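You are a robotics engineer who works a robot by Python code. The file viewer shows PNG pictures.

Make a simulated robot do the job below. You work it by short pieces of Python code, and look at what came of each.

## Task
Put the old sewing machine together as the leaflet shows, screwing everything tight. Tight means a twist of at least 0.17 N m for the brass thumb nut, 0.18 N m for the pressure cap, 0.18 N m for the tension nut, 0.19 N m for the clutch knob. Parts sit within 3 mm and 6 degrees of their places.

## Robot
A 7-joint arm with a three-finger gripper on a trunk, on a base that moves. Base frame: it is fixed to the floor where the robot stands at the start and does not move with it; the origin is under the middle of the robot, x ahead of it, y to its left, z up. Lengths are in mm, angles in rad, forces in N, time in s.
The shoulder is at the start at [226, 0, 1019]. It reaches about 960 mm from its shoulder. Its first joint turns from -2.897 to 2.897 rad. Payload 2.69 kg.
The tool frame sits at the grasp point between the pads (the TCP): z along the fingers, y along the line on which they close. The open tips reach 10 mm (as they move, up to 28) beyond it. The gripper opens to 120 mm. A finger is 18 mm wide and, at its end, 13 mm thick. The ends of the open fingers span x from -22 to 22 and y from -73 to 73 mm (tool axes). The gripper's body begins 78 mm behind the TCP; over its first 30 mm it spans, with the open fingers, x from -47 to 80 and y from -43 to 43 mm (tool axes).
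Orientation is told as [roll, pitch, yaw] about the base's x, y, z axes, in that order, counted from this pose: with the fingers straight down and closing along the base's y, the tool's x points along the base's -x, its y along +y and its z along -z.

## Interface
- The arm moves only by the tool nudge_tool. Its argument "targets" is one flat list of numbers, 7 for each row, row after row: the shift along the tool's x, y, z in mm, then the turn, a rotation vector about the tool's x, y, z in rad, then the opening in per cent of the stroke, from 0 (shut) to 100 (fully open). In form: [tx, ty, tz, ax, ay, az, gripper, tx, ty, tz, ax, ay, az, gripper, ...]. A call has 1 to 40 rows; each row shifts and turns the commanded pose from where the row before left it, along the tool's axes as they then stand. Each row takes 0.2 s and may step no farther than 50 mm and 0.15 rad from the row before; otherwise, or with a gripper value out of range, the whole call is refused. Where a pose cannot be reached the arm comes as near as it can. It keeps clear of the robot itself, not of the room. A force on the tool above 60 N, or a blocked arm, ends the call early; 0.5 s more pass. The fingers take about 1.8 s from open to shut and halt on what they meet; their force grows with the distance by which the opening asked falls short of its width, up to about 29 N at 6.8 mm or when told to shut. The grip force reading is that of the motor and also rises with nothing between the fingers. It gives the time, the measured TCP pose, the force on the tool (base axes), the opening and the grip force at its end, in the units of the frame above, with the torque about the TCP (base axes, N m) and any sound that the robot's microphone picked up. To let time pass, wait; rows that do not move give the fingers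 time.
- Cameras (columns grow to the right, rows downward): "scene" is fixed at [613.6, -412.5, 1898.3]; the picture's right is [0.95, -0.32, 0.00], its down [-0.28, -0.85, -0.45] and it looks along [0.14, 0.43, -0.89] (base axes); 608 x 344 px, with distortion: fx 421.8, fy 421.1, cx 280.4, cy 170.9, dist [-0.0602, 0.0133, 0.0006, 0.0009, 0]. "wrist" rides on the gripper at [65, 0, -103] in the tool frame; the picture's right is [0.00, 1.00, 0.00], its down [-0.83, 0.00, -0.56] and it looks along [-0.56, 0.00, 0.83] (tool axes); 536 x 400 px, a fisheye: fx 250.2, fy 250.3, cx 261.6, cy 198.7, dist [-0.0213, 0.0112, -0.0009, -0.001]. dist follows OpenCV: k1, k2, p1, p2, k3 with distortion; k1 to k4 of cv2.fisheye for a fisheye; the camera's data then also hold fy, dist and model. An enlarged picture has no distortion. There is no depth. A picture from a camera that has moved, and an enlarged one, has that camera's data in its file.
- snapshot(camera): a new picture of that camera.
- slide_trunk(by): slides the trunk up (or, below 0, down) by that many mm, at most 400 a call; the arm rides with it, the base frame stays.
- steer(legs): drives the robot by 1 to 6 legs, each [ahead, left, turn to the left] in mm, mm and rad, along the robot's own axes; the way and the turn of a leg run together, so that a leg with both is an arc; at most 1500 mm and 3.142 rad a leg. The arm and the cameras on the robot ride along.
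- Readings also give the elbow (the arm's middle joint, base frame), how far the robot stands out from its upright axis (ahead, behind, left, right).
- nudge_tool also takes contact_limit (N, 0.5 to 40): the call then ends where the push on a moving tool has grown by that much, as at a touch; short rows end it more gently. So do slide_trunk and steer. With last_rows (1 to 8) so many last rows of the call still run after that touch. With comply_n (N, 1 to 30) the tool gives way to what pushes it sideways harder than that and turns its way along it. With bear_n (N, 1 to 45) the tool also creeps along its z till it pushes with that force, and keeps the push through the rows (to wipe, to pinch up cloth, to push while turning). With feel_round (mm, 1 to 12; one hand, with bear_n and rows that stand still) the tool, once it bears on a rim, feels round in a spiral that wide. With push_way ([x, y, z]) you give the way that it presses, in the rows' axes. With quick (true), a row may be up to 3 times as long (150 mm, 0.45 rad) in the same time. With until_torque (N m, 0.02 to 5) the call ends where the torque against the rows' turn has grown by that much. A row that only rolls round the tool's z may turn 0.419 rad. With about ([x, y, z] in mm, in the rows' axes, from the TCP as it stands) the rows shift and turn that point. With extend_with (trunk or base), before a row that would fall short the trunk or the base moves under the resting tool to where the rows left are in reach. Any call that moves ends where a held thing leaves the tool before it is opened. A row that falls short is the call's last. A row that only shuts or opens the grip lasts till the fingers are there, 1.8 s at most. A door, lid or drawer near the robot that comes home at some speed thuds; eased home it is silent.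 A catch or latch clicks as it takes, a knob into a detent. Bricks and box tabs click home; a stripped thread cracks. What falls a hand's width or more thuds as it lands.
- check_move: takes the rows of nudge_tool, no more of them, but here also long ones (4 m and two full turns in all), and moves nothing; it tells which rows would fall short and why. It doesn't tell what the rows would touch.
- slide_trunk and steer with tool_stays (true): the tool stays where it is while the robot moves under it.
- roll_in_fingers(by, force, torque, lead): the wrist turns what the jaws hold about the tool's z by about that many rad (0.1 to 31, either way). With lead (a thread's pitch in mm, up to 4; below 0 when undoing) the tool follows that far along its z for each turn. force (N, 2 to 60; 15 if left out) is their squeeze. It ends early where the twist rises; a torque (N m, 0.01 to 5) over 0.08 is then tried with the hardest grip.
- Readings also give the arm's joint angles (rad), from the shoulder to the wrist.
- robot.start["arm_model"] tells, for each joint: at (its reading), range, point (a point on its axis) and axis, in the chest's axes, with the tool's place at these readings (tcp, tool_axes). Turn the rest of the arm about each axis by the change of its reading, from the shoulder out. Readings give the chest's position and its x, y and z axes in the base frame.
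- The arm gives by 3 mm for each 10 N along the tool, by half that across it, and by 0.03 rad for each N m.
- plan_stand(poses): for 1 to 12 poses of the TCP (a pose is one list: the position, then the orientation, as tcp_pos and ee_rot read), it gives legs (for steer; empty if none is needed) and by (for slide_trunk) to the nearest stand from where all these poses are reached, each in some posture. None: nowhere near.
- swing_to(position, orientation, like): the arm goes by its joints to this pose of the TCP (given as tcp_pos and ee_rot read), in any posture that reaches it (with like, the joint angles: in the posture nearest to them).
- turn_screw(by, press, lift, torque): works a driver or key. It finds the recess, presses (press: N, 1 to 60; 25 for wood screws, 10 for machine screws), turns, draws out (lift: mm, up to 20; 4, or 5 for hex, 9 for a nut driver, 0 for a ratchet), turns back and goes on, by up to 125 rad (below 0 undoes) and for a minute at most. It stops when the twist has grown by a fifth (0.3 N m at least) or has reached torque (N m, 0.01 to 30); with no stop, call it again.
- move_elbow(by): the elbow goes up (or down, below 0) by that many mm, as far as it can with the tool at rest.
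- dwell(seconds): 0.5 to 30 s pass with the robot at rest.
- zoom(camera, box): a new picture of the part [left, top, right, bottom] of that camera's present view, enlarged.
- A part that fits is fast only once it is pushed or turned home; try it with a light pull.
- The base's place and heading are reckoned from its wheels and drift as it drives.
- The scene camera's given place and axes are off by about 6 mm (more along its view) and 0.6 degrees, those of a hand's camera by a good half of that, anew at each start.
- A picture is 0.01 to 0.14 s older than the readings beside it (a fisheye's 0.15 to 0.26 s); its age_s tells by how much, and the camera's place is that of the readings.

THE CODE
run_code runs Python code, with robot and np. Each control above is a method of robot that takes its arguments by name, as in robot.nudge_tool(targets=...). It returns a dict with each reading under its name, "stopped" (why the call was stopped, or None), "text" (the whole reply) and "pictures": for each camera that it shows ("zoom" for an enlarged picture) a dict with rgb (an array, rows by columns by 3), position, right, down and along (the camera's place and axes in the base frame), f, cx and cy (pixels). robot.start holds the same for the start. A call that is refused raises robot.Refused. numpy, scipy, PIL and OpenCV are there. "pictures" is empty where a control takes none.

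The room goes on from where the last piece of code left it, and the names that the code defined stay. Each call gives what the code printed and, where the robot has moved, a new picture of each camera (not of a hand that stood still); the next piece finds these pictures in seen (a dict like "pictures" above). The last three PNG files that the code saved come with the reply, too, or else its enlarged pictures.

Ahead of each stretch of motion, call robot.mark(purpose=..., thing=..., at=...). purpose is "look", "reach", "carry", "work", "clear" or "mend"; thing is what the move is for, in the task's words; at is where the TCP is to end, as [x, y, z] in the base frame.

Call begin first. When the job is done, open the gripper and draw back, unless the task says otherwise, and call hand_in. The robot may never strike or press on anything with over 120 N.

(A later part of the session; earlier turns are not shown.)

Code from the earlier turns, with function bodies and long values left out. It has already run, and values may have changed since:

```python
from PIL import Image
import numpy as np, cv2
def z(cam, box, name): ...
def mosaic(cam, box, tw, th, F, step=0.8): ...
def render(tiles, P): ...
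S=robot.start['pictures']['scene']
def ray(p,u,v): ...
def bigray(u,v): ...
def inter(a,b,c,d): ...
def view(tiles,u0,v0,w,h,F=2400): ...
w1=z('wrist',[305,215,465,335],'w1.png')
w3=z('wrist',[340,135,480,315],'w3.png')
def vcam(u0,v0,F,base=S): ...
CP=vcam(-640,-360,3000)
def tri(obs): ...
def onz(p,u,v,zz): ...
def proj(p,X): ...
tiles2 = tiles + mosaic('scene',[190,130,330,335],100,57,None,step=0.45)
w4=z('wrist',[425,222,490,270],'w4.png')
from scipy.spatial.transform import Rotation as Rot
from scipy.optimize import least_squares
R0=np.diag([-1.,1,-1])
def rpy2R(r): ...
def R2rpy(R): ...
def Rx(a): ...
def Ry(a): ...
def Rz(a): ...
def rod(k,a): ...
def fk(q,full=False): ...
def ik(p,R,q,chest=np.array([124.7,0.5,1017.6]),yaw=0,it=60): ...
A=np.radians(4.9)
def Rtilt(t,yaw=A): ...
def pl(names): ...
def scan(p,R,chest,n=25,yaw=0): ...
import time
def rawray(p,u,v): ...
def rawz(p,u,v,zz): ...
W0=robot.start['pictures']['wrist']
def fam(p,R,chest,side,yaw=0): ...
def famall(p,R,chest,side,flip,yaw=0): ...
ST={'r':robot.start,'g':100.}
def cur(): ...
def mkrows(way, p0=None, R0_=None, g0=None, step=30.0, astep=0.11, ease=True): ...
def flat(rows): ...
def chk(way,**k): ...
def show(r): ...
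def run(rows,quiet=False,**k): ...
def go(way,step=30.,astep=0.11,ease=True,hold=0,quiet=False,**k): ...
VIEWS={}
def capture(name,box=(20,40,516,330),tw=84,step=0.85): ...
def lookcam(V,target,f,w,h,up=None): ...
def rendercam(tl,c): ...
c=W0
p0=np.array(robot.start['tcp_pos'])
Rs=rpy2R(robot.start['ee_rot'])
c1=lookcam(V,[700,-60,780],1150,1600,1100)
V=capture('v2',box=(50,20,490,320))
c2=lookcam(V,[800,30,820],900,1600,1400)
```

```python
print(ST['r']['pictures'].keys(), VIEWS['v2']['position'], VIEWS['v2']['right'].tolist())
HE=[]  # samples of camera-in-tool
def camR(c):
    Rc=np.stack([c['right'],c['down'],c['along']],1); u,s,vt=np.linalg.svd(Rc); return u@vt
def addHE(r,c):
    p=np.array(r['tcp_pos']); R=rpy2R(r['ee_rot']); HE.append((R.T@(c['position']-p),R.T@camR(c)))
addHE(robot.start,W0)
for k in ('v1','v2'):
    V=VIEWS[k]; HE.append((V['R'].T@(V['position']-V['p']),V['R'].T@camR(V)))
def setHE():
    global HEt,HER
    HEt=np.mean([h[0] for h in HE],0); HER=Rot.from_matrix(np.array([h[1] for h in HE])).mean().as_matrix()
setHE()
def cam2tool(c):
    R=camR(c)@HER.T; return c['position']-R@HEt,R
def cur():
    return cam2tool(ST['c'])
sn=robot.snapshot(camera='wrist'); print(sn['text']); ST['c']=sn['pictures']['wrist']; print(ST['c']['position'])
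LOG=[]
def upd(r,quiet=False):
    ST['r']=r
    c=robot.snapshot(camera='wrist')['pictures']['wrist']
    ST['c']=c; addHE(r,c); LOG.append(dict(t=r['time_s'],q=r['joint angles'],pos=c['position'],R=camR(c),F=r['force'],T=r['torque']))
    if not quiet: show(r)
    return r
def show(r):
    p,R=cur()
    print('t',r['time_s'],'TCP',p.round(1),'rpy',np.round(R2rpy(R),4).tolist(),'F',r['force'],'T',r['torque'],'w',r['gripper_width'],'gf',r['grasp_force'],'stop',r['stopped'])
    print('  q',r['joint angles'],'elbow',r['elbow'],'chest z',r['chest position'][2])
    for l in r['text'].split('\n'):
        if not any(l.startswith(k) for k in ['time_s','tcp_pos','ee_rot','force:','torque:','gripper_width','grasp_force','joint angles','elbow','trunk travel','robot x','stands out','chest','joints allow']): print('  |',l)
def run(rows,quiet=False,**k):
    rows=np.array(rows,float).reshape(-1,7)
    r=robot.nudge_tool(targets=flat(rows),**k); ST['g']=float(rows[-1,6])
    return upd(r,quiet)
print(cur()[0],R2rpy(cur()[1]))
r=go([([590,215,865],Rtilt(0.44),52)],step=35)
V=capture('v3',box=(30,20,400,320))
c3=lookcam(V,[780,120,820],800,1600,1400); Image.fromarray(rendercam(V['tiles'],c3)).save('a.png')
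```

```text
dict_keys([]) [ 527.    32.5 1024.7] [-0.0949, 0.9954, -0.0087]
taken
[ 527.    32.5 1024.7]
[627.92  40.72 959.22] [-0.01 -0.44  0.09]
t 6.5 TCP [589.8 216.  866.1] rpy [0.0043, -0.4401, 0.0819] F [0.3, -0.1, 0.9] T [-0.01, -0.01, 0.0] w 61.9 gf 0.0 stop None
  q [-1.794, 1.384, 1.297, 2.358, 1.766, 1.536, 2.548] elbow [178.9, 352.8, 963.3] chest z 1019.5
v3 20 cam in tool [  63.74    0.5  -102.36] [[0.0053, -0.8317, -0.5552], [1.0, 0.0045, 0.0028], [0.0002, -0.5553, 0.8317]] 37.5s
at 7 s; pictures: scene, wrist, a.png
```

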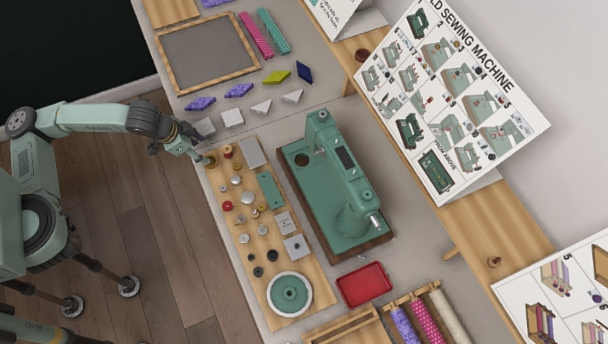

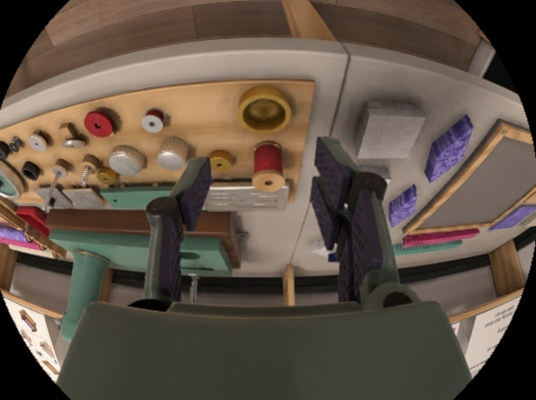

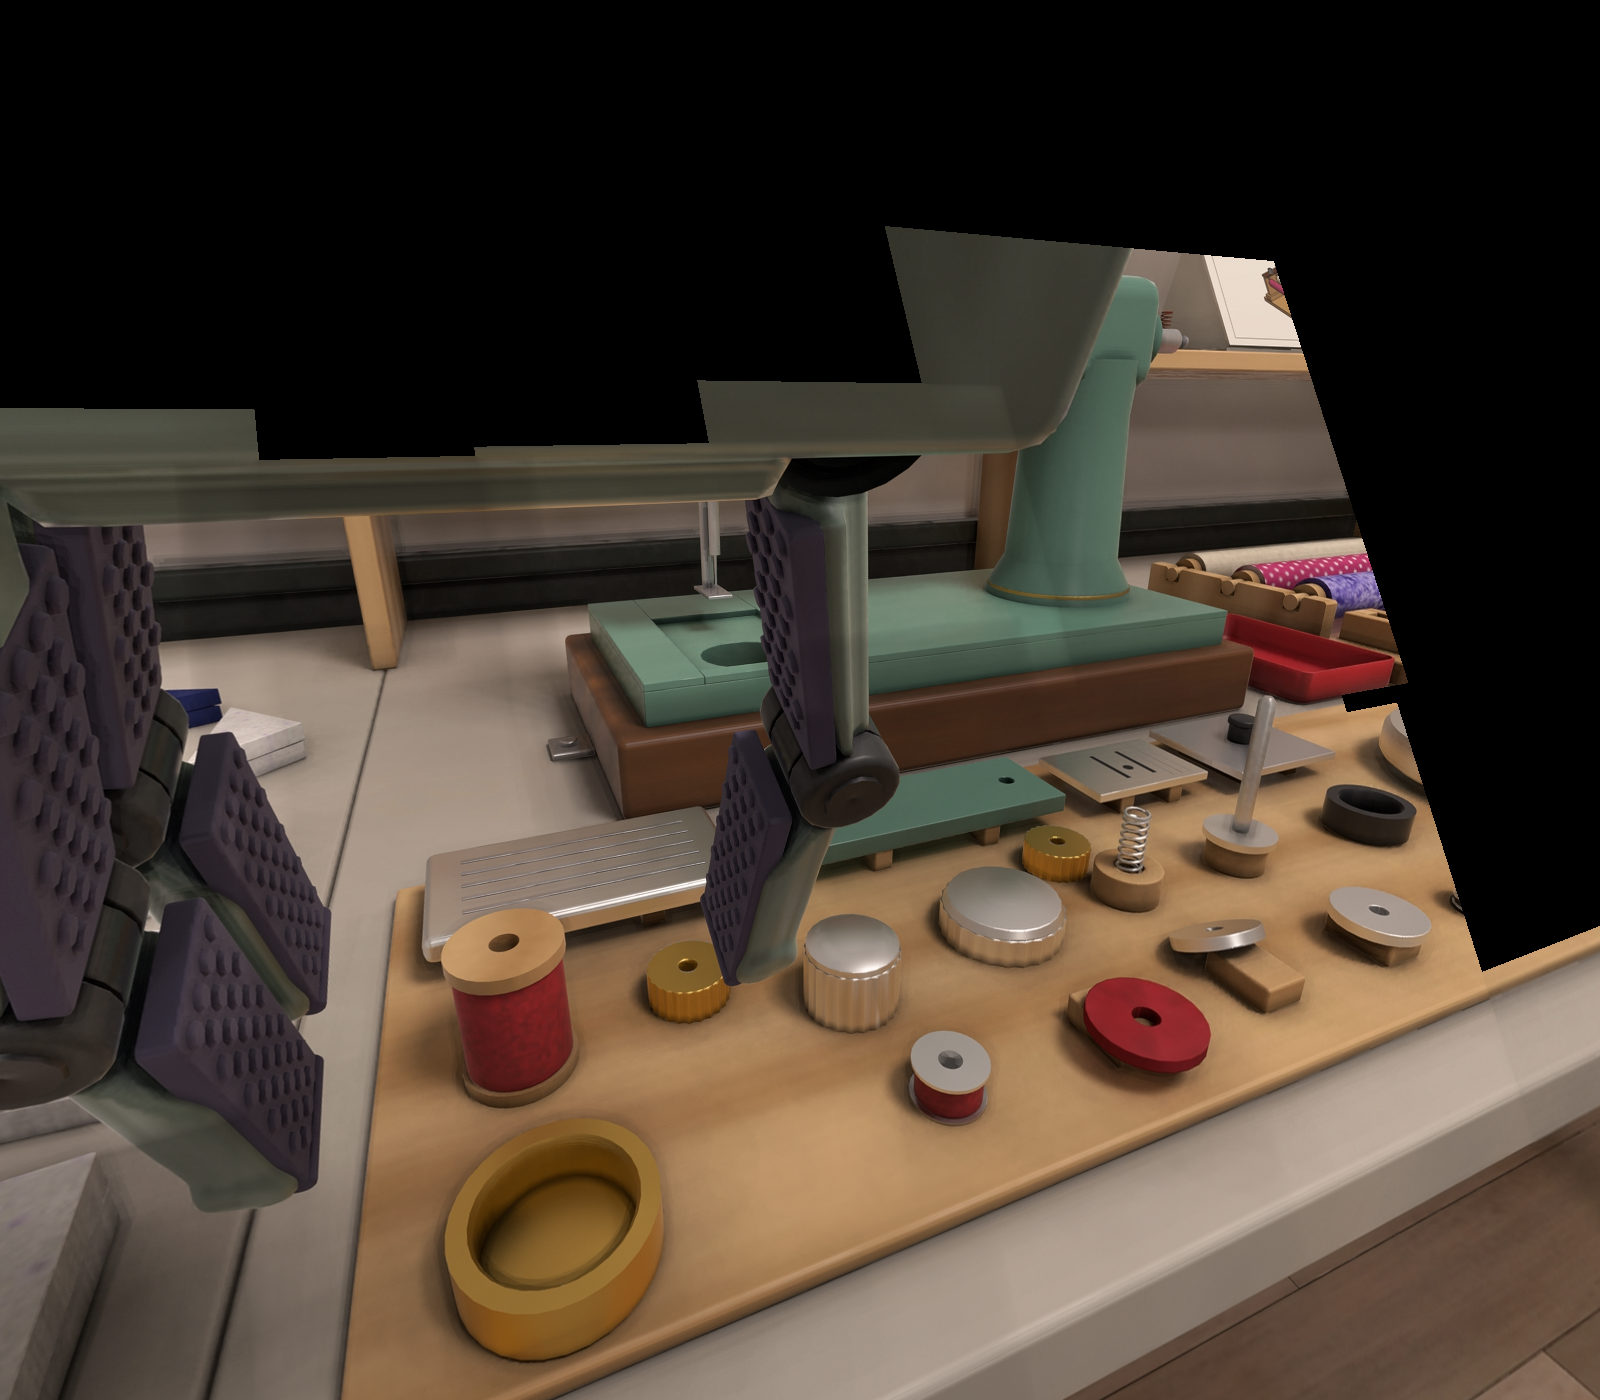

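```python
OB={'v1':(c1,dict(hub=(1415,523),tnut=(1071,726),tspring=(904,733),disc2=(707,719),disc1=(535,670),felt=(356,740),bobbin=(201,712),nut1=(128,541),ndot=(765,376),nBL=(685,322),nBR=(864,313),nFR=(857,415),nFL=(670,420),sBL=(904,293),sBR=(1096,283),sFR=(1101,426),sFL=(897,432),sknob=(996,331),pin=(677,447),bedFR=(1227,53))),
'v2':(c2,dict(tnut=(1406,1121),tspring=(1261,1148),disc2=(1064,1158),disc1=(854,1128),felt=(668,1235),bobbin=(450,1227),nut1=(318,1034),spool=(89,1021),nut2=(796,947),spring=(840,966),pin=(1034,871),ndot=(972,844),covL=(557,862),covR=(801,843),sknob=(1163,802),hub=(1573,921),nBL=(881,804),nBR=(1031,796),nFR=(1064,872),nFL=(900,886),sBL=(1058,781),sFL=(1106,885),sFR=(1267,870),bedFL=(440,668),bedBL=(502,496),recFL=(514,647),recFR=(666,639),recBL=(544,537),well=(596,615),tstud=(739,229))),
'v3':(c3,dict(spool=(504,942),nut1=(688,965),bobbin=(951,1060),felt=(1146,1017),disc1=(1215,929),disc2=(1379,911),nut2=(1057,841),spring=(1136,812),pin=(1268,699),ndot=(1128,767),covR=(1006,780),bedFL=(645,684),bedBL=(589,604),bedFR=(1227,611),recBL=(650,619))),
'v0':(w1,dict(hub=(94,222),felt=(410,152),bobbin=(468,152),covL=(400,237),nut1=(488,188),bedFL=(441,307))),
's':(CP,dict(hub=(703,1235),tnut=(480,1079),tspring=(430,975),disc2=(381,841),disc1=(365,701),felt=(262,609),bobbin=(232,483),nut1=(329,323),spool=(260,201),nut2=(507,617),spring=(455,644),pin=(506,736),ndot=(668,735),covL=(522,400),covR=(610,586),sknob=(758,893),nBL=(694,645),nFL=(598,684),nFR=(660,820),nBR=(757,780),sBL=(790,805),sFL=(658,859),sFR=(724,1003),sBR=(857,945),bedFL=(647,191),bedFR=(1032,960),recFL=(698,237),recFR=(761,368),well=(793,281),tstud=(855,249)))}
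def corr(c,x,Rc):
    # x: translation, rotation in the real camera's frame Rc
    dR=Rc@Rot.from_rotvec(x[3:6]).as_matrix()@Rc.T
    o=dict(c); o['position']=c['position']+Rc@x[:3]
    for k in ('right','down','along'): o[k]=dR@c[k]
    return o
RC={k:camR(VIEWS[k]) for k in ('v1','v2','v3')}; RC['v0']=camR(W0); RC['s']=camR(S)
pn=sorted({n for k in OB for n in OB[k][1]}); X0=np.array([tri([(OB[k][0],OB[k][1][n]) for k in OB if n in OB[k][1]])[0] for n in pn])
def res(x,perview):
    X=x[36:].reshape(-1,3); out=[x[:3]/3,x[3:6]/0.006,x[6:9]/6,x[9:12]/0.01]
    for i,k in enumerate(OB):
        if k=='s': c=corr(OB[k][0],x[6:12],RC[k])
        else:
            d=x[12+6*i:18+6*i]; c=corr(OB[k][0],x[:6]+d,RC[k]); out+=[d[:3]/perview,d[3:]/(perview*0.002)]
        for n,uv in OB[k][1].items(): out.append((proj(c,X[pn.index(n)])-uv)/1.0)
    return np.concatenate(out)
for pv in (0.03,1.5):
    s=least_squares(res,np.r_[np.zeros(36),X0.ravel()],args=(pv,),loss='soft_l1',x_scale='jac')
    print(pv,'cost',s.cost,'rms',np.sqrt(np.mean(s.fun**2)),'wrist',s.x[:3],s.x[3:6]*1000,'scene',s.x[6:9],s.x[9:12]*1000); print(s.x[12:36].reshape(4,6)*[1,1,1,1000,1000,1000])
    if pv==0.03: sA=s
for n,x in zip(pn,sA.x[36:].reshape(-1,3)): print(n,x,end='; ')
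```

```text
0.03 cost 55.4260363499639 rms 0.8379537494271967 wrist [ 4.29  1.16 -3.55] [-8.79  4.24  0.15] scene [-2.6  -8.73 12.78] [ -0.85  11.9  -11.29]
[[-0.01 -0.    0.    0.   -0.02 -0.01]
 [ 0.02 -0.02 -0.    0.02  0.02  0.01]
 [-0.    0.02  0.   -0.01 -0.   -0.01]
 [-0.    0.   -0.   -0.01  0.    0.01]]
1.5 cost 33.662027658102204 rms 0.6185524607126905 wrist [-0.43 -0.79 -3.04] [-2.17  2.21  3.8 ] scene [ 4.4  -2.45  5.81] [-0.95  7.4  -6.37]
[[-1.2  -0.06 -0.54  0.15 -0.13 -0.88]
 [-0.48 -0.29 -0.34  0.28  1.48  0.84]
 [ 1.29 -0.21  0.31 -0.54 -1.93 -0.8 ]
 [ 0.32  0.36  0.   -0.4   0.99  1.92]]
bedBL [991.57 198.74 823.51]; bedFL [827.06 182.22 821.6 ]; bedFR [ 860.1  -165.19  821.95]; bobbin [632.36 128.38 776.52]; covL [754.64 124.9  784.35]; covR [764.14  35.69 783.31]; disc1 [658.1   21.16 776.7 ]; disc2 [648.39 -36.03 778.41]; felt [629.71  70.81 777.48]; hub [ 716.93 -216.56  793.36]; nBL [788.07   3.38 780.31]; nBR [793.55 -57.69 779.66]; nFL [747.3   -0.44 778.99]; nFR [752.91 -61.49 779.18]; ndot [766.58 -29.32 779.64]; nut1 [689.62 187.48 776.32]; nut2 [721.57  37.78 776.78]; pin [701.89 -30.82 835.07]; recBL [946.02 166.09 821.48]; recFL [839.9  154.85 823.05]; recFR [844.82  91.36 823.15]; sBL [802.35 -70.65 779.63]; sBR [ 808.25 -131.1   778.56]; sFL [747.36 -75.45 778.54]; sFR [ 753.06 -136.35  779.08]; sknob [ 777.6  -103.29  791.11]; spool [675.51 236.34 805.17]; spring [696.8   24.32 799.45]; tnut [ 657.7  -135.13  779.46]; tspring [651.11 -91.65 778.07]; tstud [858.5   54.94 975.89]; well [870.93 126.16 819.52];
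at 7 s; pictures: none, as the robot has not moved
```

```python
from scipy.ndimage import gaussian_filter, map_coordinates
VIEWS['s']=dict(tiles=tiles2,position=S['position'],right=S['right'],down=S['down'],along=S['along'])
VIEWS['v0']=dict(tiles=[w1,w3,w4],position=W0['position'],right=W0['right'],down=W0['down'],along=W0['along'])
CAL=dict(w=sA.x[:6].copy(),s=sA.x[6:12].copy(),pv={})
def pose(k):
    V=VIEWS[k]; Rc=camR(V); x=(CAL['s'] if k[0]=='s' else CAL['w'])+CAL['pv'].get(k,0)
    return V['position']+Rc@x[:3], Rc@Rot.from_rotvec(x[3:]).as_matrix()
def sampleE(k,E):
    # E: directions in the camera's own frame
    E=E.astype(np.float32); acc=np.zeros(E.shape,np.float32); ws=np.zeros(E.shape[:2],np.float32)
    zc=np.maximum(E[...,2],1e-6); a=E[...,0]/zc; b=E[...,1]/zc
    for p in VIEWS[k]['tiles']:
        h,w=p['rgb'].shape[:2]
        if a.max()*p['f']+p['cx']<0 or a.min()*p['f']+p['cx']>w or b.max()*p['f']+p['cy']<0 or b.min()*p['f']+p['cy']>h: continue
        u=(p['f']*a+p['cx']).astype(np.float32); v=(p['f']*b+p['cy']).astype(np.float32)
        wt=np.clip(np.minimum(np.minimum(u-1,w-2-u),np.minimum(v-1,h-2-v)),0,30)*(p['f']/1000)**4
        if wt.max()<=0: continue
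        acc+=cv2.remap(p['rgb'],u,v,cv2.INTER_CUBIC).astype(np.float32)*wt[...,None]; ws+=wt
    return (acc/np.maximum(ws,1e-12)[...,None]).clip(0,255)
def sample(k,P):
    o,Rc=pose(k); return sampleE(k,(P-o)@Rc)
def basis(n):
    n=np.array(n,float); n/=np.linalg.norm(n)
    if abs(n[2])>0.5: e1=np.cross([np.cos(A),np.sin(A),0],n)
    else: e1=np.cross([0,0,1.],n)
    e1/=np.linalg.norm(e1); return e1,np.cross(e1,n),n
def rect(k,c,n=(0,0,1),half=10,ppm=10,half2=None):
    e1,e2,n=basis(n); h2=half if half2 is None else half2
    uu,vv=np.meshgrid(np.arange(-half*ppm,half*ppm+1)/ppm,np.arange(-h2*ppm,h2*ppm+1)/ppm)
    return sample(k,np.array(c)+uu[...,None]*e1+vv[...,None]*e2)
def fitcirc(k,c,r,n=(0,0,1),win=1.0,arc=None,freer=True,N=72,tol=0.12):
    e1,e2,n=basis(n); c=np.array(c,float)
    for it,wn in enumerate((win,win*0.5)):
        th=np.linspace(0,2*np.pi,N,endpoint=False) if arc is None else np.radians(np.linspace(arc[0],arc[1],N))
        d=np.cos(th)[:,None]*e1+np.sin(th)[:,None]*e2
        rr=r+np.arange(-wn-0.3,wn+0.301,0.04)
        im=sample(k,c+d[:,None,:]*rr[None,:,None])
        im=gaussian_filter(im,(0.5,2.0,0),mode='nearest')
        g=np.linalg.norm(np.gradient(im,axis=1),axis=2); g[:,:7]=0; g[:,-7:]=0
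        j=g.argmax(1); gs=g.max(1); ok=(j>7)&(j<len(rr)-8)
        pts=np.stack([np.cos(th),np.sin(th)],1)*rr[j][:,None]; wt=np.sqrt(np.minimum(gs/np.median(gs+1e-6),1.5))*ok
        f=lambda x:np.r_[(np.linalg.norm(pts-x[:2],axis=1)-x[2])*wt,(x[2]-r)*(0.01 if freer else 100)]
        s=least_squares(f,[0,0,r],loss='soft_l1',f_scale=tol); s=least_squares(f,s.x,loss='cauchy',f_scale=tol)
        c=c+s.x[0]*e1+s.x[1]*e2; r=s.x[2]
    inl=(np.abs(np.linalg.norm(pts-s.x[:2],axis=1)-r)<tol*1.5)&ok
    return c,r,inl.mean()
X=dict(zip(pn,sA.x[36:].reshape(-1,3)))
CIR=dict(hub=7.2,tnut=2.8,tspring=2.8,disc2=2.5,bobbin=2.8,nut1=2.5,nut2=2.5,spool=3.2,ndot=2.2,covL=3,covR=3,well=21)
rowsI=[]
for k in ('v1','v2','v3','s'):
    row=[]
    for n,r0 in CIR.items():
        c,r_,q=fitcirc(k,X[n],r0); h=max(r0*1.6,5); im=np.ascontiguousarray(rect(k,c,half=h,ppm=65/h).astype(np.uint8))[:130,:130].copy()
        cv2.circle(im,(65*16,65*16),int(r_*65/h*16),(0,255,255),1,cv2.LINE_AA,4); cv2.putText(im,'%.2f %.2f'%(r_,q),(2,12),0,0.45,(255,255,0),1); row.append(im)
    rowsI.append(np.hstack(row))
Image.fromarray(np.vstack(rowsI)).save('a.png')
```

```text
at 7 s; pictures: a.png
```

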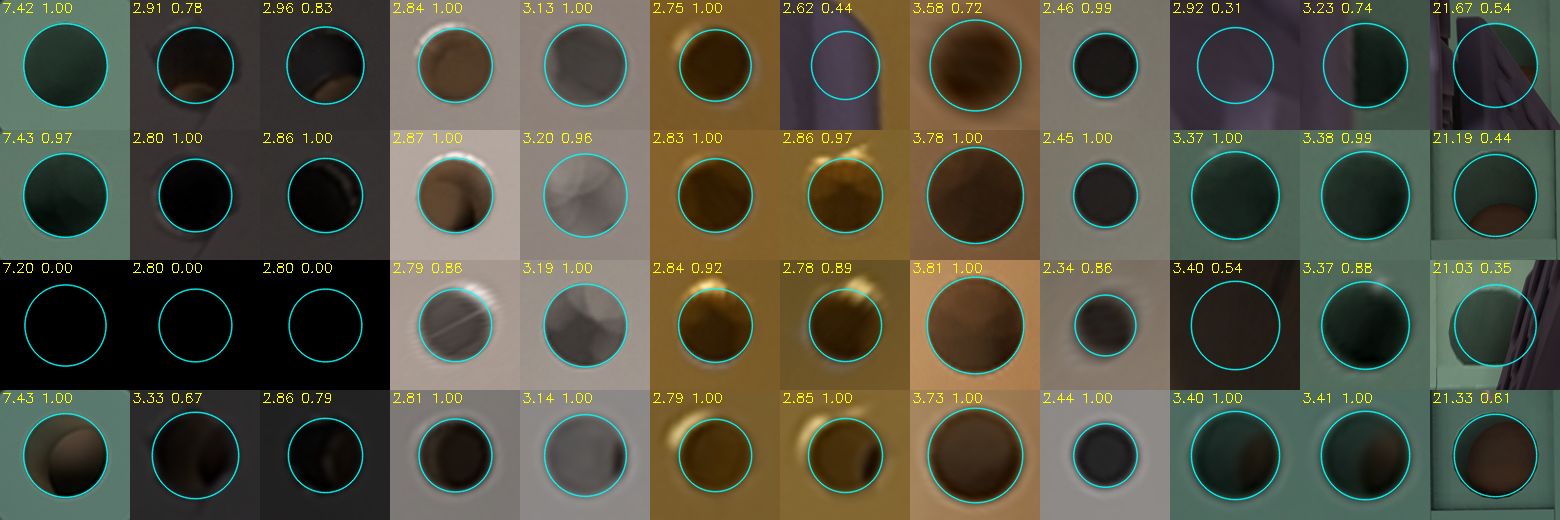

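```python
def fitedge(k,p0,d,nrm,a,b,win=1.2,N=30,slope=True):
    # edge along d from p0 (a..b), search along nrm; gives offset at 0, slope, inlier share
    ss=np.linspace(a,b,N); rr=np.arange(-win-0.3,win+0.301,0.04)
    im=gaussian_filter(sample(k,np.array(p0)+ss[:,None,None]*d+rr[None,:,None]*nrm),(0.7,2.0,0),mode='nearest')
    g=np.linalg.norm(np.gradient(im,axis=1),axis=2); g[:,:7]=0; g[:,-7:]=0
    j=g.argmax(1); ok=(j>7)&(j<len(rr)-8); y=rr[j]
    s=least_squares(lambda x:np.r_[(y-x[0]-x[1]*ss)*ok,x[1]*(1 if slope else 1e3)],[np.median(y),0],loss='cauchy',f_scale=0.1)
    return s.x[0],s.x[1],(ok&(np.abs(y-s.x[0]-s.x[1]*ss)<0.2)).mean()
def fitcorner(k,c,d1,d2,L=15,win=1.5):
    c=np.array(c,float)
    for wn in (win,win/2):
        o1,s1,q1=fitedge(k,c,d1,d2,1.5,L,wn); o2,s2,q2=fitedge(k,c,d2,d1,1.5,L,wn); c=c+o1*d2+o2*d1
    return c,min(q1,q2)
A=np.arctan2(860.1-827.06,182.22+165.19); print(np.degrees(A))
ex=np.array([np.cos(A),np.sin(A),0]); ey=np.array([-np.sin(A),np.cos(A),0]); ez=np.array([0,0,1.])
OBS={}   # (view,name)->(ray in camera frame, weight)
def addobs(k,n,c,w=1.):
    o,Rc=pose(k); e=(c-o)@Rc; OBS[(k,n)]=(e/np.linalg.norm(e),w)
vis=dict(v1='hub tnut tspring disc2 bobbin nut1 ndot',v2='hub tnut tspring disc2 bobbin nut1 nut2 spool ndot covL covR',v3='disc2 bobbin nut1 nut2 spool ndot covR',s='hub tspring disc2 bobbin nut1 nut2 spool ndot covL covR')
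for k in vis:
    for n in vis[k].split():
        c,r_,q=fitcirc(k,X[n],CIR[n]); addobs(k,n,c,1. if q>0.85 else 0.5)
COR=dict(bedFL=(ex,-ey),bedFR=(ex,ey),bedBL=(-ex,-ey),recFL=(ex,-ey),recFR=(ex,ey),recBL=(-ex,-ey),nBL=(-ex,-ey),nBR=(-ex,ey),nFL=(ex,-ey),nFR=(ex,ey),sBL=(-ex,-ey),sBR=(-ex,ey),sFL=(ex,-ey),sFR=(ex,ey))
rowsI=[]
for k in ('v1','v2','v3','s'):
    row=[]
    for n,(d1,d2) in COR.items():
        c,q=fitcorner(k,X[n],d1,d2,win=2.0); im=rect(k,c,half=8,ppm=7).astype(np.uint8).copy()
        cv2.circle(im,(56,56),1,(255,0,0),-1); cv2.putText(im,'%s %.2f'%(n,q),(2,12),0,0.45,(255,255,0),1); row.append(im)
        OBS[(k,n,'cand')]=c
    rowsI.append(np.hstack(row))
Image.fromarray(np.vstack(rowsI)).save('a.png')
```

```text
5.432704724831104
at 7 s; pictures: a.png
```

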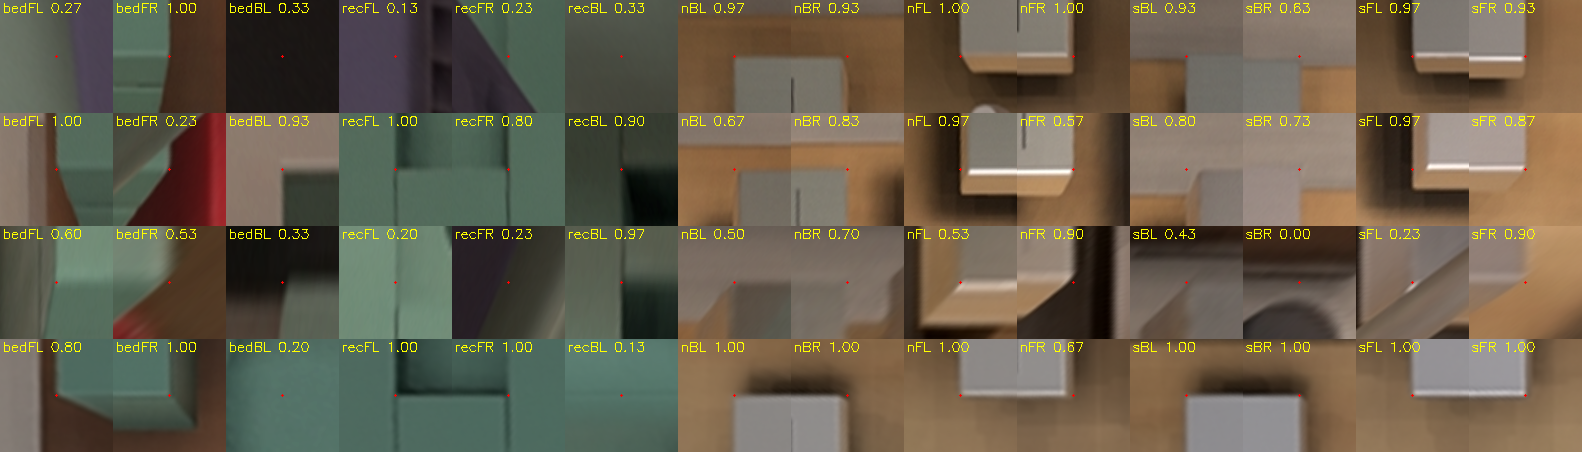

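```python
for k,ns in dict(v1='bedFR nBL nBR',v2='bedFL bedBL recFL recFR recBL nBR',v3='bedFL recBL',s='bedFL bedFR recFL recFR nBL nBR').items():
    for n in ns.split(): addobs(k,n,OBS[(k,n,'cand')],0.7)
for key in [k for k in OBS if len(k)==3]: del OBS[key]
for k in OB:
    for n,uv in OB[k][1].items():
        if (k,n) not in OBS and n in 'pin spring sknob tstud felt disc1 bedBL bedFR hub bobbin covL nut1 bedFL'.split():
            e=ray(OB[k][0],*uv)@RC[k]; OBS[(k,n)]=(e,0.2 if k!='v0' else 0.12)
LEVEL=[['bedFL','bedFR','bedBL','recFL','recFR','recBL'],['nut1','nut2'],['covL','covR'],['nBL','nBR','ndot']]
def BA(sp=0.5,sr=0.001,verbose=True,fixed=()):
    vs=sorted({k for k,n in OBS if k!='s'}); cnt={}
    for k,n in OBS: cnt[n]=cnt.get(n,0)+1
    ps=sorted(n for n in cnt if cnt[n]>1)
    keys=[(k,n) for k,n in OBS if n in ps]; Rcs={k:camR(VIEWS[k]) for k in vs+['s']}
    nv=len(vs); ci=np.array([(vs+['s']).index(k) for k,n in keys]); pi=np.array([ps.index(n) for k,n in keys])
    E=np.array([OBS[q][0] for q in keys]); Wt=np.array([OBS[q][1] for q in keys])*np.where(ci==nv,2.5,1)
    B1=np.cross(E,[0,1,0.]); B1/=np.linalg.norm(B1,axis=1)[:,None]; B2=np.cross(E,B1)
    P0=np.array([VIEWS[k]['position'] for k in vs+['s']]); RR=np.array([Rcs[k] for k in vs+['s']])
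    def f(x):
        d=x[12:12+6*nv].reshape(nv,6); Xs=x[12+6*nv:].reshape(-1,3); xx=np.vstack([x[:6]+d,x[6:12]])
        o=P0+np.einsum('nij,nj->ni',RR,xx[:,:3]); Rt=RR@Rot.from_rotvec(xx[:,3:]).as_matrix()
        e=np.einsum('ni,nij->nj',Xs[pi]-o[ci],Rt[ci]); e/=np.linalg.norm(e,axis=1)[:,None]
        out=[(e*B1).sum(1)*Wt/2.5e-4,(e*B2).sum(1)*Wt/2.5e-4,x[:3]/3,x[3:6]/0.005,x[6:9]/6,x[9:12]/0.01,(d[:,:3]/sp).ravel(),(d[:,3:]/sr).ravel()]
        for L in LEVEL:
            zz=np.array([Xs[ps.index(n),2] for n in L if n in ps]); out.append((zz-zz.mean())/0.08)
        return np.concatenate(out)
    x0=np.r_[CAL['w'],CAL['s'],np.concatenate([CAL['pv'].get(k,np.zeros(6)) for k in vs]),np.concatenate([X[n] for n in ps])]
    s=least_squares(f,x0,loss='soft_l1',f_scale=2,x_scale='jac')
    CAL['w']=s.x[:6]; CAL['s']=s.x[6:12]
    for i,k in enumerate(vs): CAL['pv'][k]=s.x[12+6*i:18+6*i]
    for n,xx in zip(ps,s.x[12+6*nv:].reshape(-1,3)): X[n]=xx
    m=len(keys); rr=np.hypot(s.fun[:m],s.fun[m:2*m]); sc=np.array([1,1,1,1e3,1e3,1e3])
    cov=np.linalg.inv(s.jac.T@s.jac)
    if verbose:
        print('sp',sp,'cost %.1f'%s.cost,'n',len(s.fun)-len(x0),'wrist',CAL['w']*sc,'+-',np.sqrt(np.diag(cov))[:6]*sc,'scene',CAL['s']*sc)
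        for k in vs: print('   ',k,CAL['pv'][k]*sc)
        print('   worst',[(keys[i],round(rr[i],1)) for i in np.argsort(-rr)[:5]])
    return s
for sp,sr in [(0.03,0.00005),(0.3,0.0005),(1.0,0.002)]: s=BA(sp,sr)
for n in X: print(n,X[n],end='; ')
```

```text
sp 0.03 cost 100.4 n 98 wrist [ 7.34 -0.76 -4.79 -2.71  2.83 -0.22] +- [4.36 0.54 0.43 1.37 0.68 0.58] scene [-5.26 -8.85 13.89 -0.81 10.85 -9.34]
    v0 [ 0.    0.   -0.   -0.01  0.    0.01]
    v1 [-0.07 -0.   -0.    0.   -0.06  0.  ]
    v2 [ 0.52 -0.07  0.01  0.05  0.08  0.01]
    v3 [-0.02  0.07 -0.   -0.04 -0.02 -0.02]
   worst [(('v0', 'nut1'), np.float64(4.1)), (('v2', 'ndot'), np.float64(3.3)), (('v1', 'hub'), np.float64(2.6)), (('v0', 'hub'), np.float64(2.5)), (('v3', 'bedFL'), np.float64(2.5))]
sp 0.3 cost 37.3 n 98 wrist [ 0.28 -2.52 -5.11 -2.14  1.99  1.79] +- [2.7  1.33 1.32 1.71 1.16 1.06] scene [-1.9  -1.85  9.38 -0.96  9.84 -7.51]
    v0 [ 0.04  0.3  -0.09 -0.45  0.15  0.38]
    v1 [-0.5  -0.27 -0.02  0.13 -0.56 -0.03]
    v2 [ 0.32 -0.18  0.01  0.58  0.29 -0.23]
    v3 [ 0.06  0.13  0.05 -0.25  0.08 -0.08]
   worst [(('v2', 'nBR'), np.float64(4.1)), (('v0', 'nut1'), np.float64(3.2)), (('s', 'nBR'), np.float64(2.1)), (('v3', 'bedFL'), np.float64(1.5)), (('v0', 'bobbin'), np.float64(1.5))]
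sp 1.0 cost 28.4 n 98 wrist [-0.59 -1.44 -4.56 -0.34  1.3   2.01] +- [2.75 2.3  2.54 2.18 2.11 1.93] scene [ 1.22 -2.3   6.55 -1.93  8.57 -6.39]
    v0 [ 0.21  0.68 -0.15 -1.4   0.67  1.58]
    v1 [-1.11 -0.17 -0.52  0.33 -0.52 -0.1 ]
    v2 [ 0.27 -0.18  0.07  1.4   0.19 -0.74]
    v3 [ 0.43 -0.46  0.18 -0.39 -0.14 -0.32]
   worst [(('v2', 'nBR'), np.float64(4.3)), (('v0', 'nut1'), np.float64(2.4)), (('s', 'nBR'), np.float64(2.0)), (('s', 'bedFL'), np.float64(1.5)), (('v3', 'bedFL'), np.float64(1.4))]
bedBL [989.93 192.68 816.78]; bedFL [824.65 177.   816.75]; bedFR [ 858.1  -173.24  816.77]; bobbin [628.97 123.1  772.87]; covL [752.54 119.71 778.41]; covR [761.17  29.7  778.41]; disc1 [654.53  15.33 772.37]; disc2 [644.72 -41.99 774.36]; felt [626.03  65.23 773.95]; hub [ 713.5  -224.33  788.72]; nBL [785.36  -2.63 774.53]; nBR [791.3  -65.05 774.46]; nFL [747.3   -0.44 778.99]; nFR [752.91 -61.49 779.18]; ndot [763.71 -35.75 774.6 ]; nut1 [686.51 182.19 772.38]; nut2 [718.19  31.84 772.41]; pin [698.97 -36.95 830.73]; recBL [940.07 160.04 816.78]; recFL [837.48 150.08 816.8 ]; recFR [843.5   85.87 816.78]; sBL [802.35 -70.65 779.63]; sBR [ 808.25 -131.1   778.56]; sFL [747.36 -75.45 778.54]; sFR [ 753.06 -136.35  779.08]; sknob [ 774.96 -110.38  785.38]; spool [672.56 231.09 801.52]; spring [693.56  18.39 795.2 ]; tnut [ 654.14 -142.07  774.54]; tspring [647.36 -98.18 773.56]; tstud [857.77  49.09 970.5 ]; well [870.93 126.16 819.52];
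at 7 s; pictures: none, as the robot has not moved
```

```python
s=BA(0.4,0.0007,verbose=True); setHE(); print(HEt,len(HE))
def toolcam():
    x=CAL['w']; return HEt+HER@x[:3], HER@Rot.from_rotvec(x[3:]).as_matrix()
print(toolcam()[0],np.round(toolcam()[1],4).tolist())
def camimg(k,f=1500,w=1500,h=900,cx=750,cy=450):
    uu,vv=np.meshgrid(np.arange(w),np.arange(h))
    return sampleE(k,np.stack([(uu-cx)/f,(vv-cy)/f,np.ones(uu.shape)],-1)).astype(np.uint8)
def tproj(Pt,f,cx,cy):
    o,Rc=toolcam(); e=(np.array(Pt,float)-o)@Rc; return np.stack([f*e[...,0]/e[...,2]+cx,f*e[...,1]/e[...,2]+cy],-1)
def gain(im,g=0.7): return (255*(im/255.)**g).astype(np.uint8)
im=gain(camimg('v3',1900,1700,1100,800,600)); Image.fromarray(im).save('a.png')
im=gain(camimg('v1',1000,1900,800,950,350)); Image.fromarray(im).save('b.png')
```

```text
sp 0.4 cost 34.5 n 98 wrist [-0.06 -2.45 -5.37 -1.62  1.8   1.84] +- [2.71 1.57 1.59 1.8  1.34 1.2 ] scene [-1.39 -1.91  8.6  -1.35  9.43 -7.18]
    v0 [ 0.06  0.41 -0.11 -0.68  0.24  0.6 ]
    v1 [-0.59 -0.34 -0.07  0.19 -0.64 -0.06]
    v2 [ 0.32 -0.14  0.04  0.76  0.28 -0.35]
    v3 [ 0.12  0.05  0.07 -0.29  0.1  -0.12]
   worst [(('v2', 'nBR'), np.float64(4.2)), (('v0', 'nut1'), np.float64(3.0)), (('s', 'nBR'), np.float64(2.1)), (('v3', 'bedFL'), np.float64(1.5)), (('v3', 'bedBL'), np.float64(1.3))]
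[  63.5     0.25 -102.31] 4
[  68.52    0.16 -105.42] [[0.005, -0.8308, -0.5566], [1.0, 0.0026, 0.0051], [-0.0028, -0.5566, 0.8308]]
at 7 s; pictures: a.png, b.png
```

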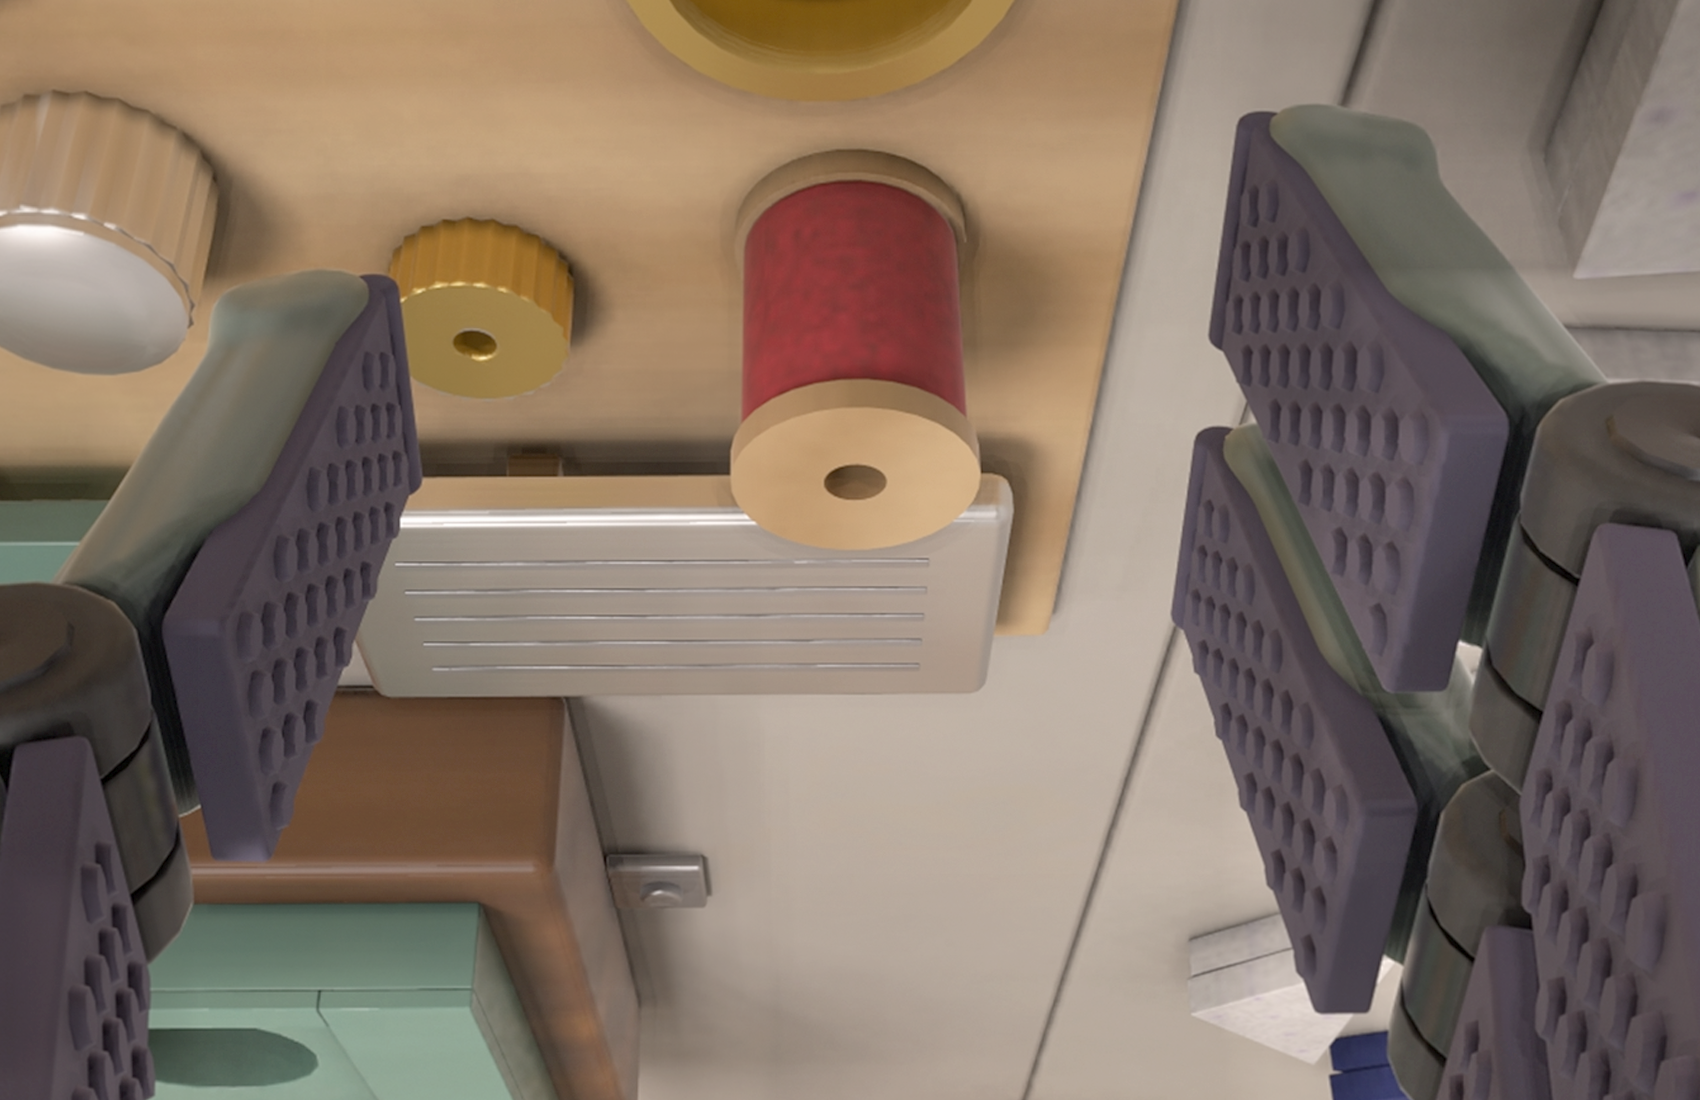

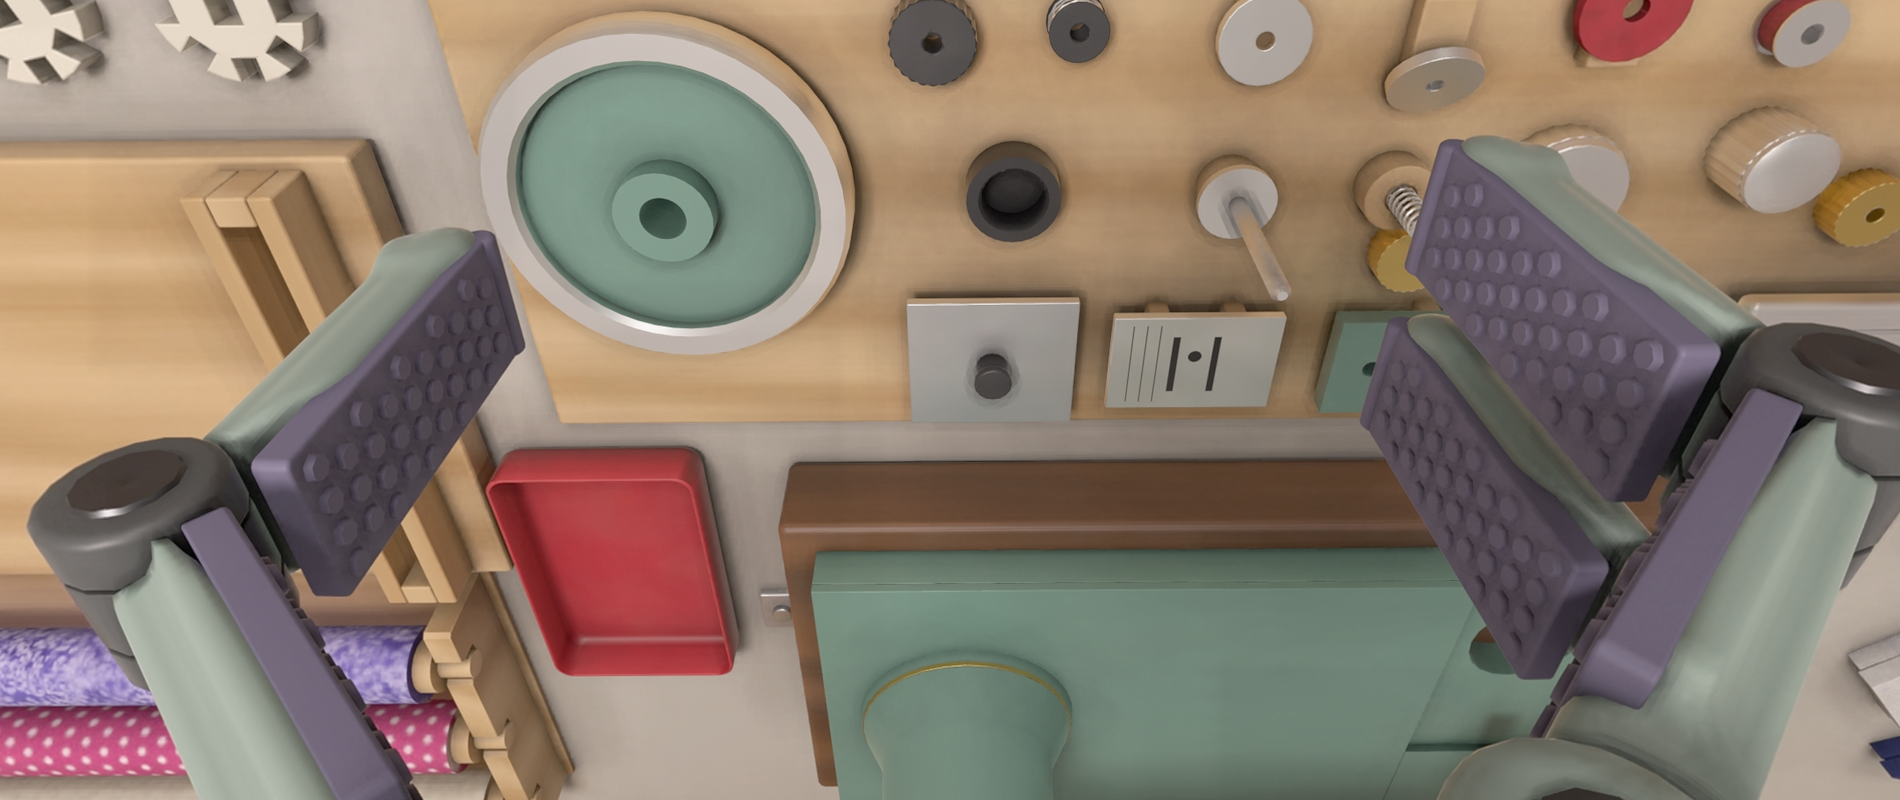

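```python
FO=[(1900,800,600,61.9,dict(s=[(396,281),(421,487),(218,635),(268,858)],n=[(1238,118),(1210,342),(1440,432),(1385,688)],f=[(1197,432),(1172,618),(1362,803),(1316,1010)])),
(1000,950,350,119.9,dict(s=[(494,235),(524,348),(292,463),(348,594)],n=[(1441,143),(1406,270),(1678,350),(1612,498)],f=[(1389,321),(1361,423),(1578,565),(1522,676)]))]
def fres(x,ret=False):
    o=np.array([x[0],x[1],-103]); Rc=toolcam()[1]@Rot.from_rotvec(x[2:5]).as_matrix(); hw,sp,L,dy,db=x[5:10]; out=[]
    for i,(f,cx,cy,w,d) in enumerate(FO):
        zt=x[10+i]
        for key,xc,sg in (('s',0,-1),('n',sp,1),('f',-sp,1)):
            Pt=np.array([[xc+hw,sg*(w/2+dy),zt],[xc-hw,sg*(w/2+dy),zt],[xc+hw,sg*(w/2+db),zt-L],[xc-hw,sg*(w/2+db),zt-L]])
            e=(Pt-o)@Rc; uv=np.stack([f*e[:,0]/e[:,2]+cx,f*e[:,1]/e[:,2]+cy],1); out.append(((uv-d[key])*1000/f/1.2).ravel())
    return np.r_[np.concatenate(out),x[2:5]/0.002,(dy)/0.5]
s=least_squares(fres,[65,0,0,0,0,9,13,35,0,0,25,10],loss='soft_l1'); print(s.x,s.x[2:5]*1000,np.sqrt(np.mean(s.fun**2))); print(np.sqrt(np.diag(np.linalg.inv(s.jac.T@s.jac)))); print(s.fun[:48].reshape(-1,8))
```

```text
[68.91 -0.87  0.   -0.    0.    8.67 12.85 45.44  0.1   2.03 29.96 13.54] [ 0.96 -2.53  1.33] 1.5615359499054728
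[0.27 0.29 0.   0.   0.   0.06 0.08 0.25 0.16 0.15 0.55 0.43]
[[ 0.45  1.76  0.34 -1.69  1.02 -4.44 -0.05  0.6 ]
 [ 0.23  1.67 -0.38 -0.82  1.59 -3.7   0.38  1.28]
 [-0.31  1.51  0.02 -1.06 -0.21  0.26  0.39  0.07]
 [-0.81  1.28  0.18 -0.46 -4.88  0.29  0.34 -0.09]
 [ 0.36  1.58 -0.42 -1.55  2.9  -0.48 -4.17  2.37]
 [ 0.8   0.34 -0.1  -1.54 -1.48 -1.31 -1.07  0.22]]
at 7 s; pictures: none, as the robot has not moved
```

```python
TCt=np.array([68.8,-0.6,-106.3]); TCR=toolcam()[1]@Rot.from_rotvec(s.x[2:5]*0.6).as_matrix()
def toolcam(): return TCt,TCR
def cam2tool(c,pv=0):
    Rc=camR(c); x=CAL['w']+pv; o=c['position']+Rc@x[:3]; R=Rc@Rot.from_rotvec(x[3:]).as_matrix()@TCR.T
    return o-R@TCt,R
def tipz(w): return 28-(60-np.sqrt(60**2-(w/2-17.2)**2))
print(cur()[0],R2rpy(cur()[1]))
def setM():
    global A,ex,ey,M0
    d=X['bedFL']-X['bedFR']; A=np.arctan2(-d[0],d[1]); ex=np.array([np.cos(A),np.sin(A),0]); ey=np.array([-np.sin(A),np.cos(A),0])
    M0=(X['bedBL']+X['bedFR'])/2
setM()
def m2w(p): p=np.array(p,float); return M0+p[...,0:1]*ex+p[...,1:2]*ey+p[...,2:3]*ez
def w2m(p): d=np.array(p,float)-M0; return np.stack([d@ex,d@ey,d@ez],-1)
def Rtilt(t,dyaw=0): return Rz(A+dyaw)@Ry(-t)@R0
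print(np.degrees(A),M0)
for n in X: print(n,w2m(X[n]),end='; ')
def kcam(k,target,f,w,h,up=None):
    o,Rc=pose(k); c=lookcam(dict(position=o),target,f,w,h,up); c['k']=k; return c
def kimg(c,g=0.8):
    uu,vv=np.meshgrid(np.arange(c['w']),np.arange(c['h']))
    D=c['along']+c['right']*((uu-c['cx'])/c['f'])[...,None]+c['down']*((vv-c['cy'])/c['f'])[...,None]
    return np.ascontiguousarray(gain(sampleE(c['k'],D@pose(c['k'])[1]),g))
def crop(k,target,size,w=520,h=None,up=None):
    o,_=pose(k); f=w/size*np.linalg.norm(np.array(target)-o); return kcam(k,target,f,w,h or w,up)
def circ(c,r,n=(0,0,1),N=48):
    e1,e2,n=basis(n); th=np.linspace(0,2*np.pi,N+1); return np.array(c)+r*(np.cos(th)[:,None]*e1+np.sin(th)[:,None]*e2)
def draw(im,c,lines,col=(0,255,255)):
    for L in lines:
        uv=proj(c,np.array(L)); cv2.polylines(im,[np.round(uv*16).astype(np.int32)],False,col,1,cv2.LINE_AA,4)
    return im
def sheet(ks,target,size,lines=(),w=520,h=None,g=0.8,up=None):
    ims=[];cs=[]
    for k in ks:
        c=crop(k,target,size,w,h,up); im=draw(kimg(c,g),c,lines); cv2.putText(im,k,(3,14),0,0.5,(255,255,0),1); ims.append(im); cs.append(c)
    return np.hstack(ims),cs
def save(im,name='a.png'): Image.fromarray(im).save(name)
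i1,cr=sheet(['v2','v3','s'],[614,224,770],62)
i2,cc=sheet(['v1','v2','s'],[703,-110,768],50)
i3,cb=sheet(['v2','v3','s'],X['bobbin']-[0,0,5],34)
save(np.vstack([i1,i2,i3]))
```

```text
[590.17 217.21 865.48] [ 0.   -0.44  0.08]
5.4639935988875665 [922.65  10.66 817.43]
bedBL [ 83.22 175.59   0.02]; bedFL [-83.22 175.5   -0.03]; bedFR [ -83.22 -175.59   -0.02]; bobbin [-282.68  140.45  -44.1 ]; covL [-160.22  125.41  -38.43]; covR [-160.19   35.18  -38.44]; disc1 [-267.5    31.    -44.59]; disc2 [-282.68  -25.    -42.65]; felt [-291.1    83.26  -43.06]; hub [-231.6  -212.65  -28.4 ]; nBL [-139.21    0.79  -42.33]; nBR [-139.21  -61.78  -42.4 ]; nFL [-175.61    5.64  -38.44]; nFR [-175.83  -55.66  -38.26]; ndot [-163.86  -30.07  -42.27]; nut1 [-219.91  193.73  -44.51]; nut2 [-202.68   41.37  -44.48]; pin [-228.39  -25.15   13.67]; recBL [ 30.19 147.74   0.02]; recFL [-73.03 147.52   0.04]; recFR [-73.14  83.16   0.02]; sBL [-127.5   -69.49  -37.8 ]; sBR [-127.38 -130.22  -38.87]; sFL [-182.69  -69.03  -38.89]; sFR [-182.82 -130.19  -38.35]; sknob [-159.76 -105.27  -31.54]; spool [-229.17  243.62  -15.43]; spring [-228.46   30.33  -21.77]; tnut [-282.76 -125.31  -42.59]; tspring [-285.35  -81.05  -43.53]; tstud [-62.66  45.22 153.42]; well [-40.49 119.9    2.08];
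at 7 s; pictures: a.png
```

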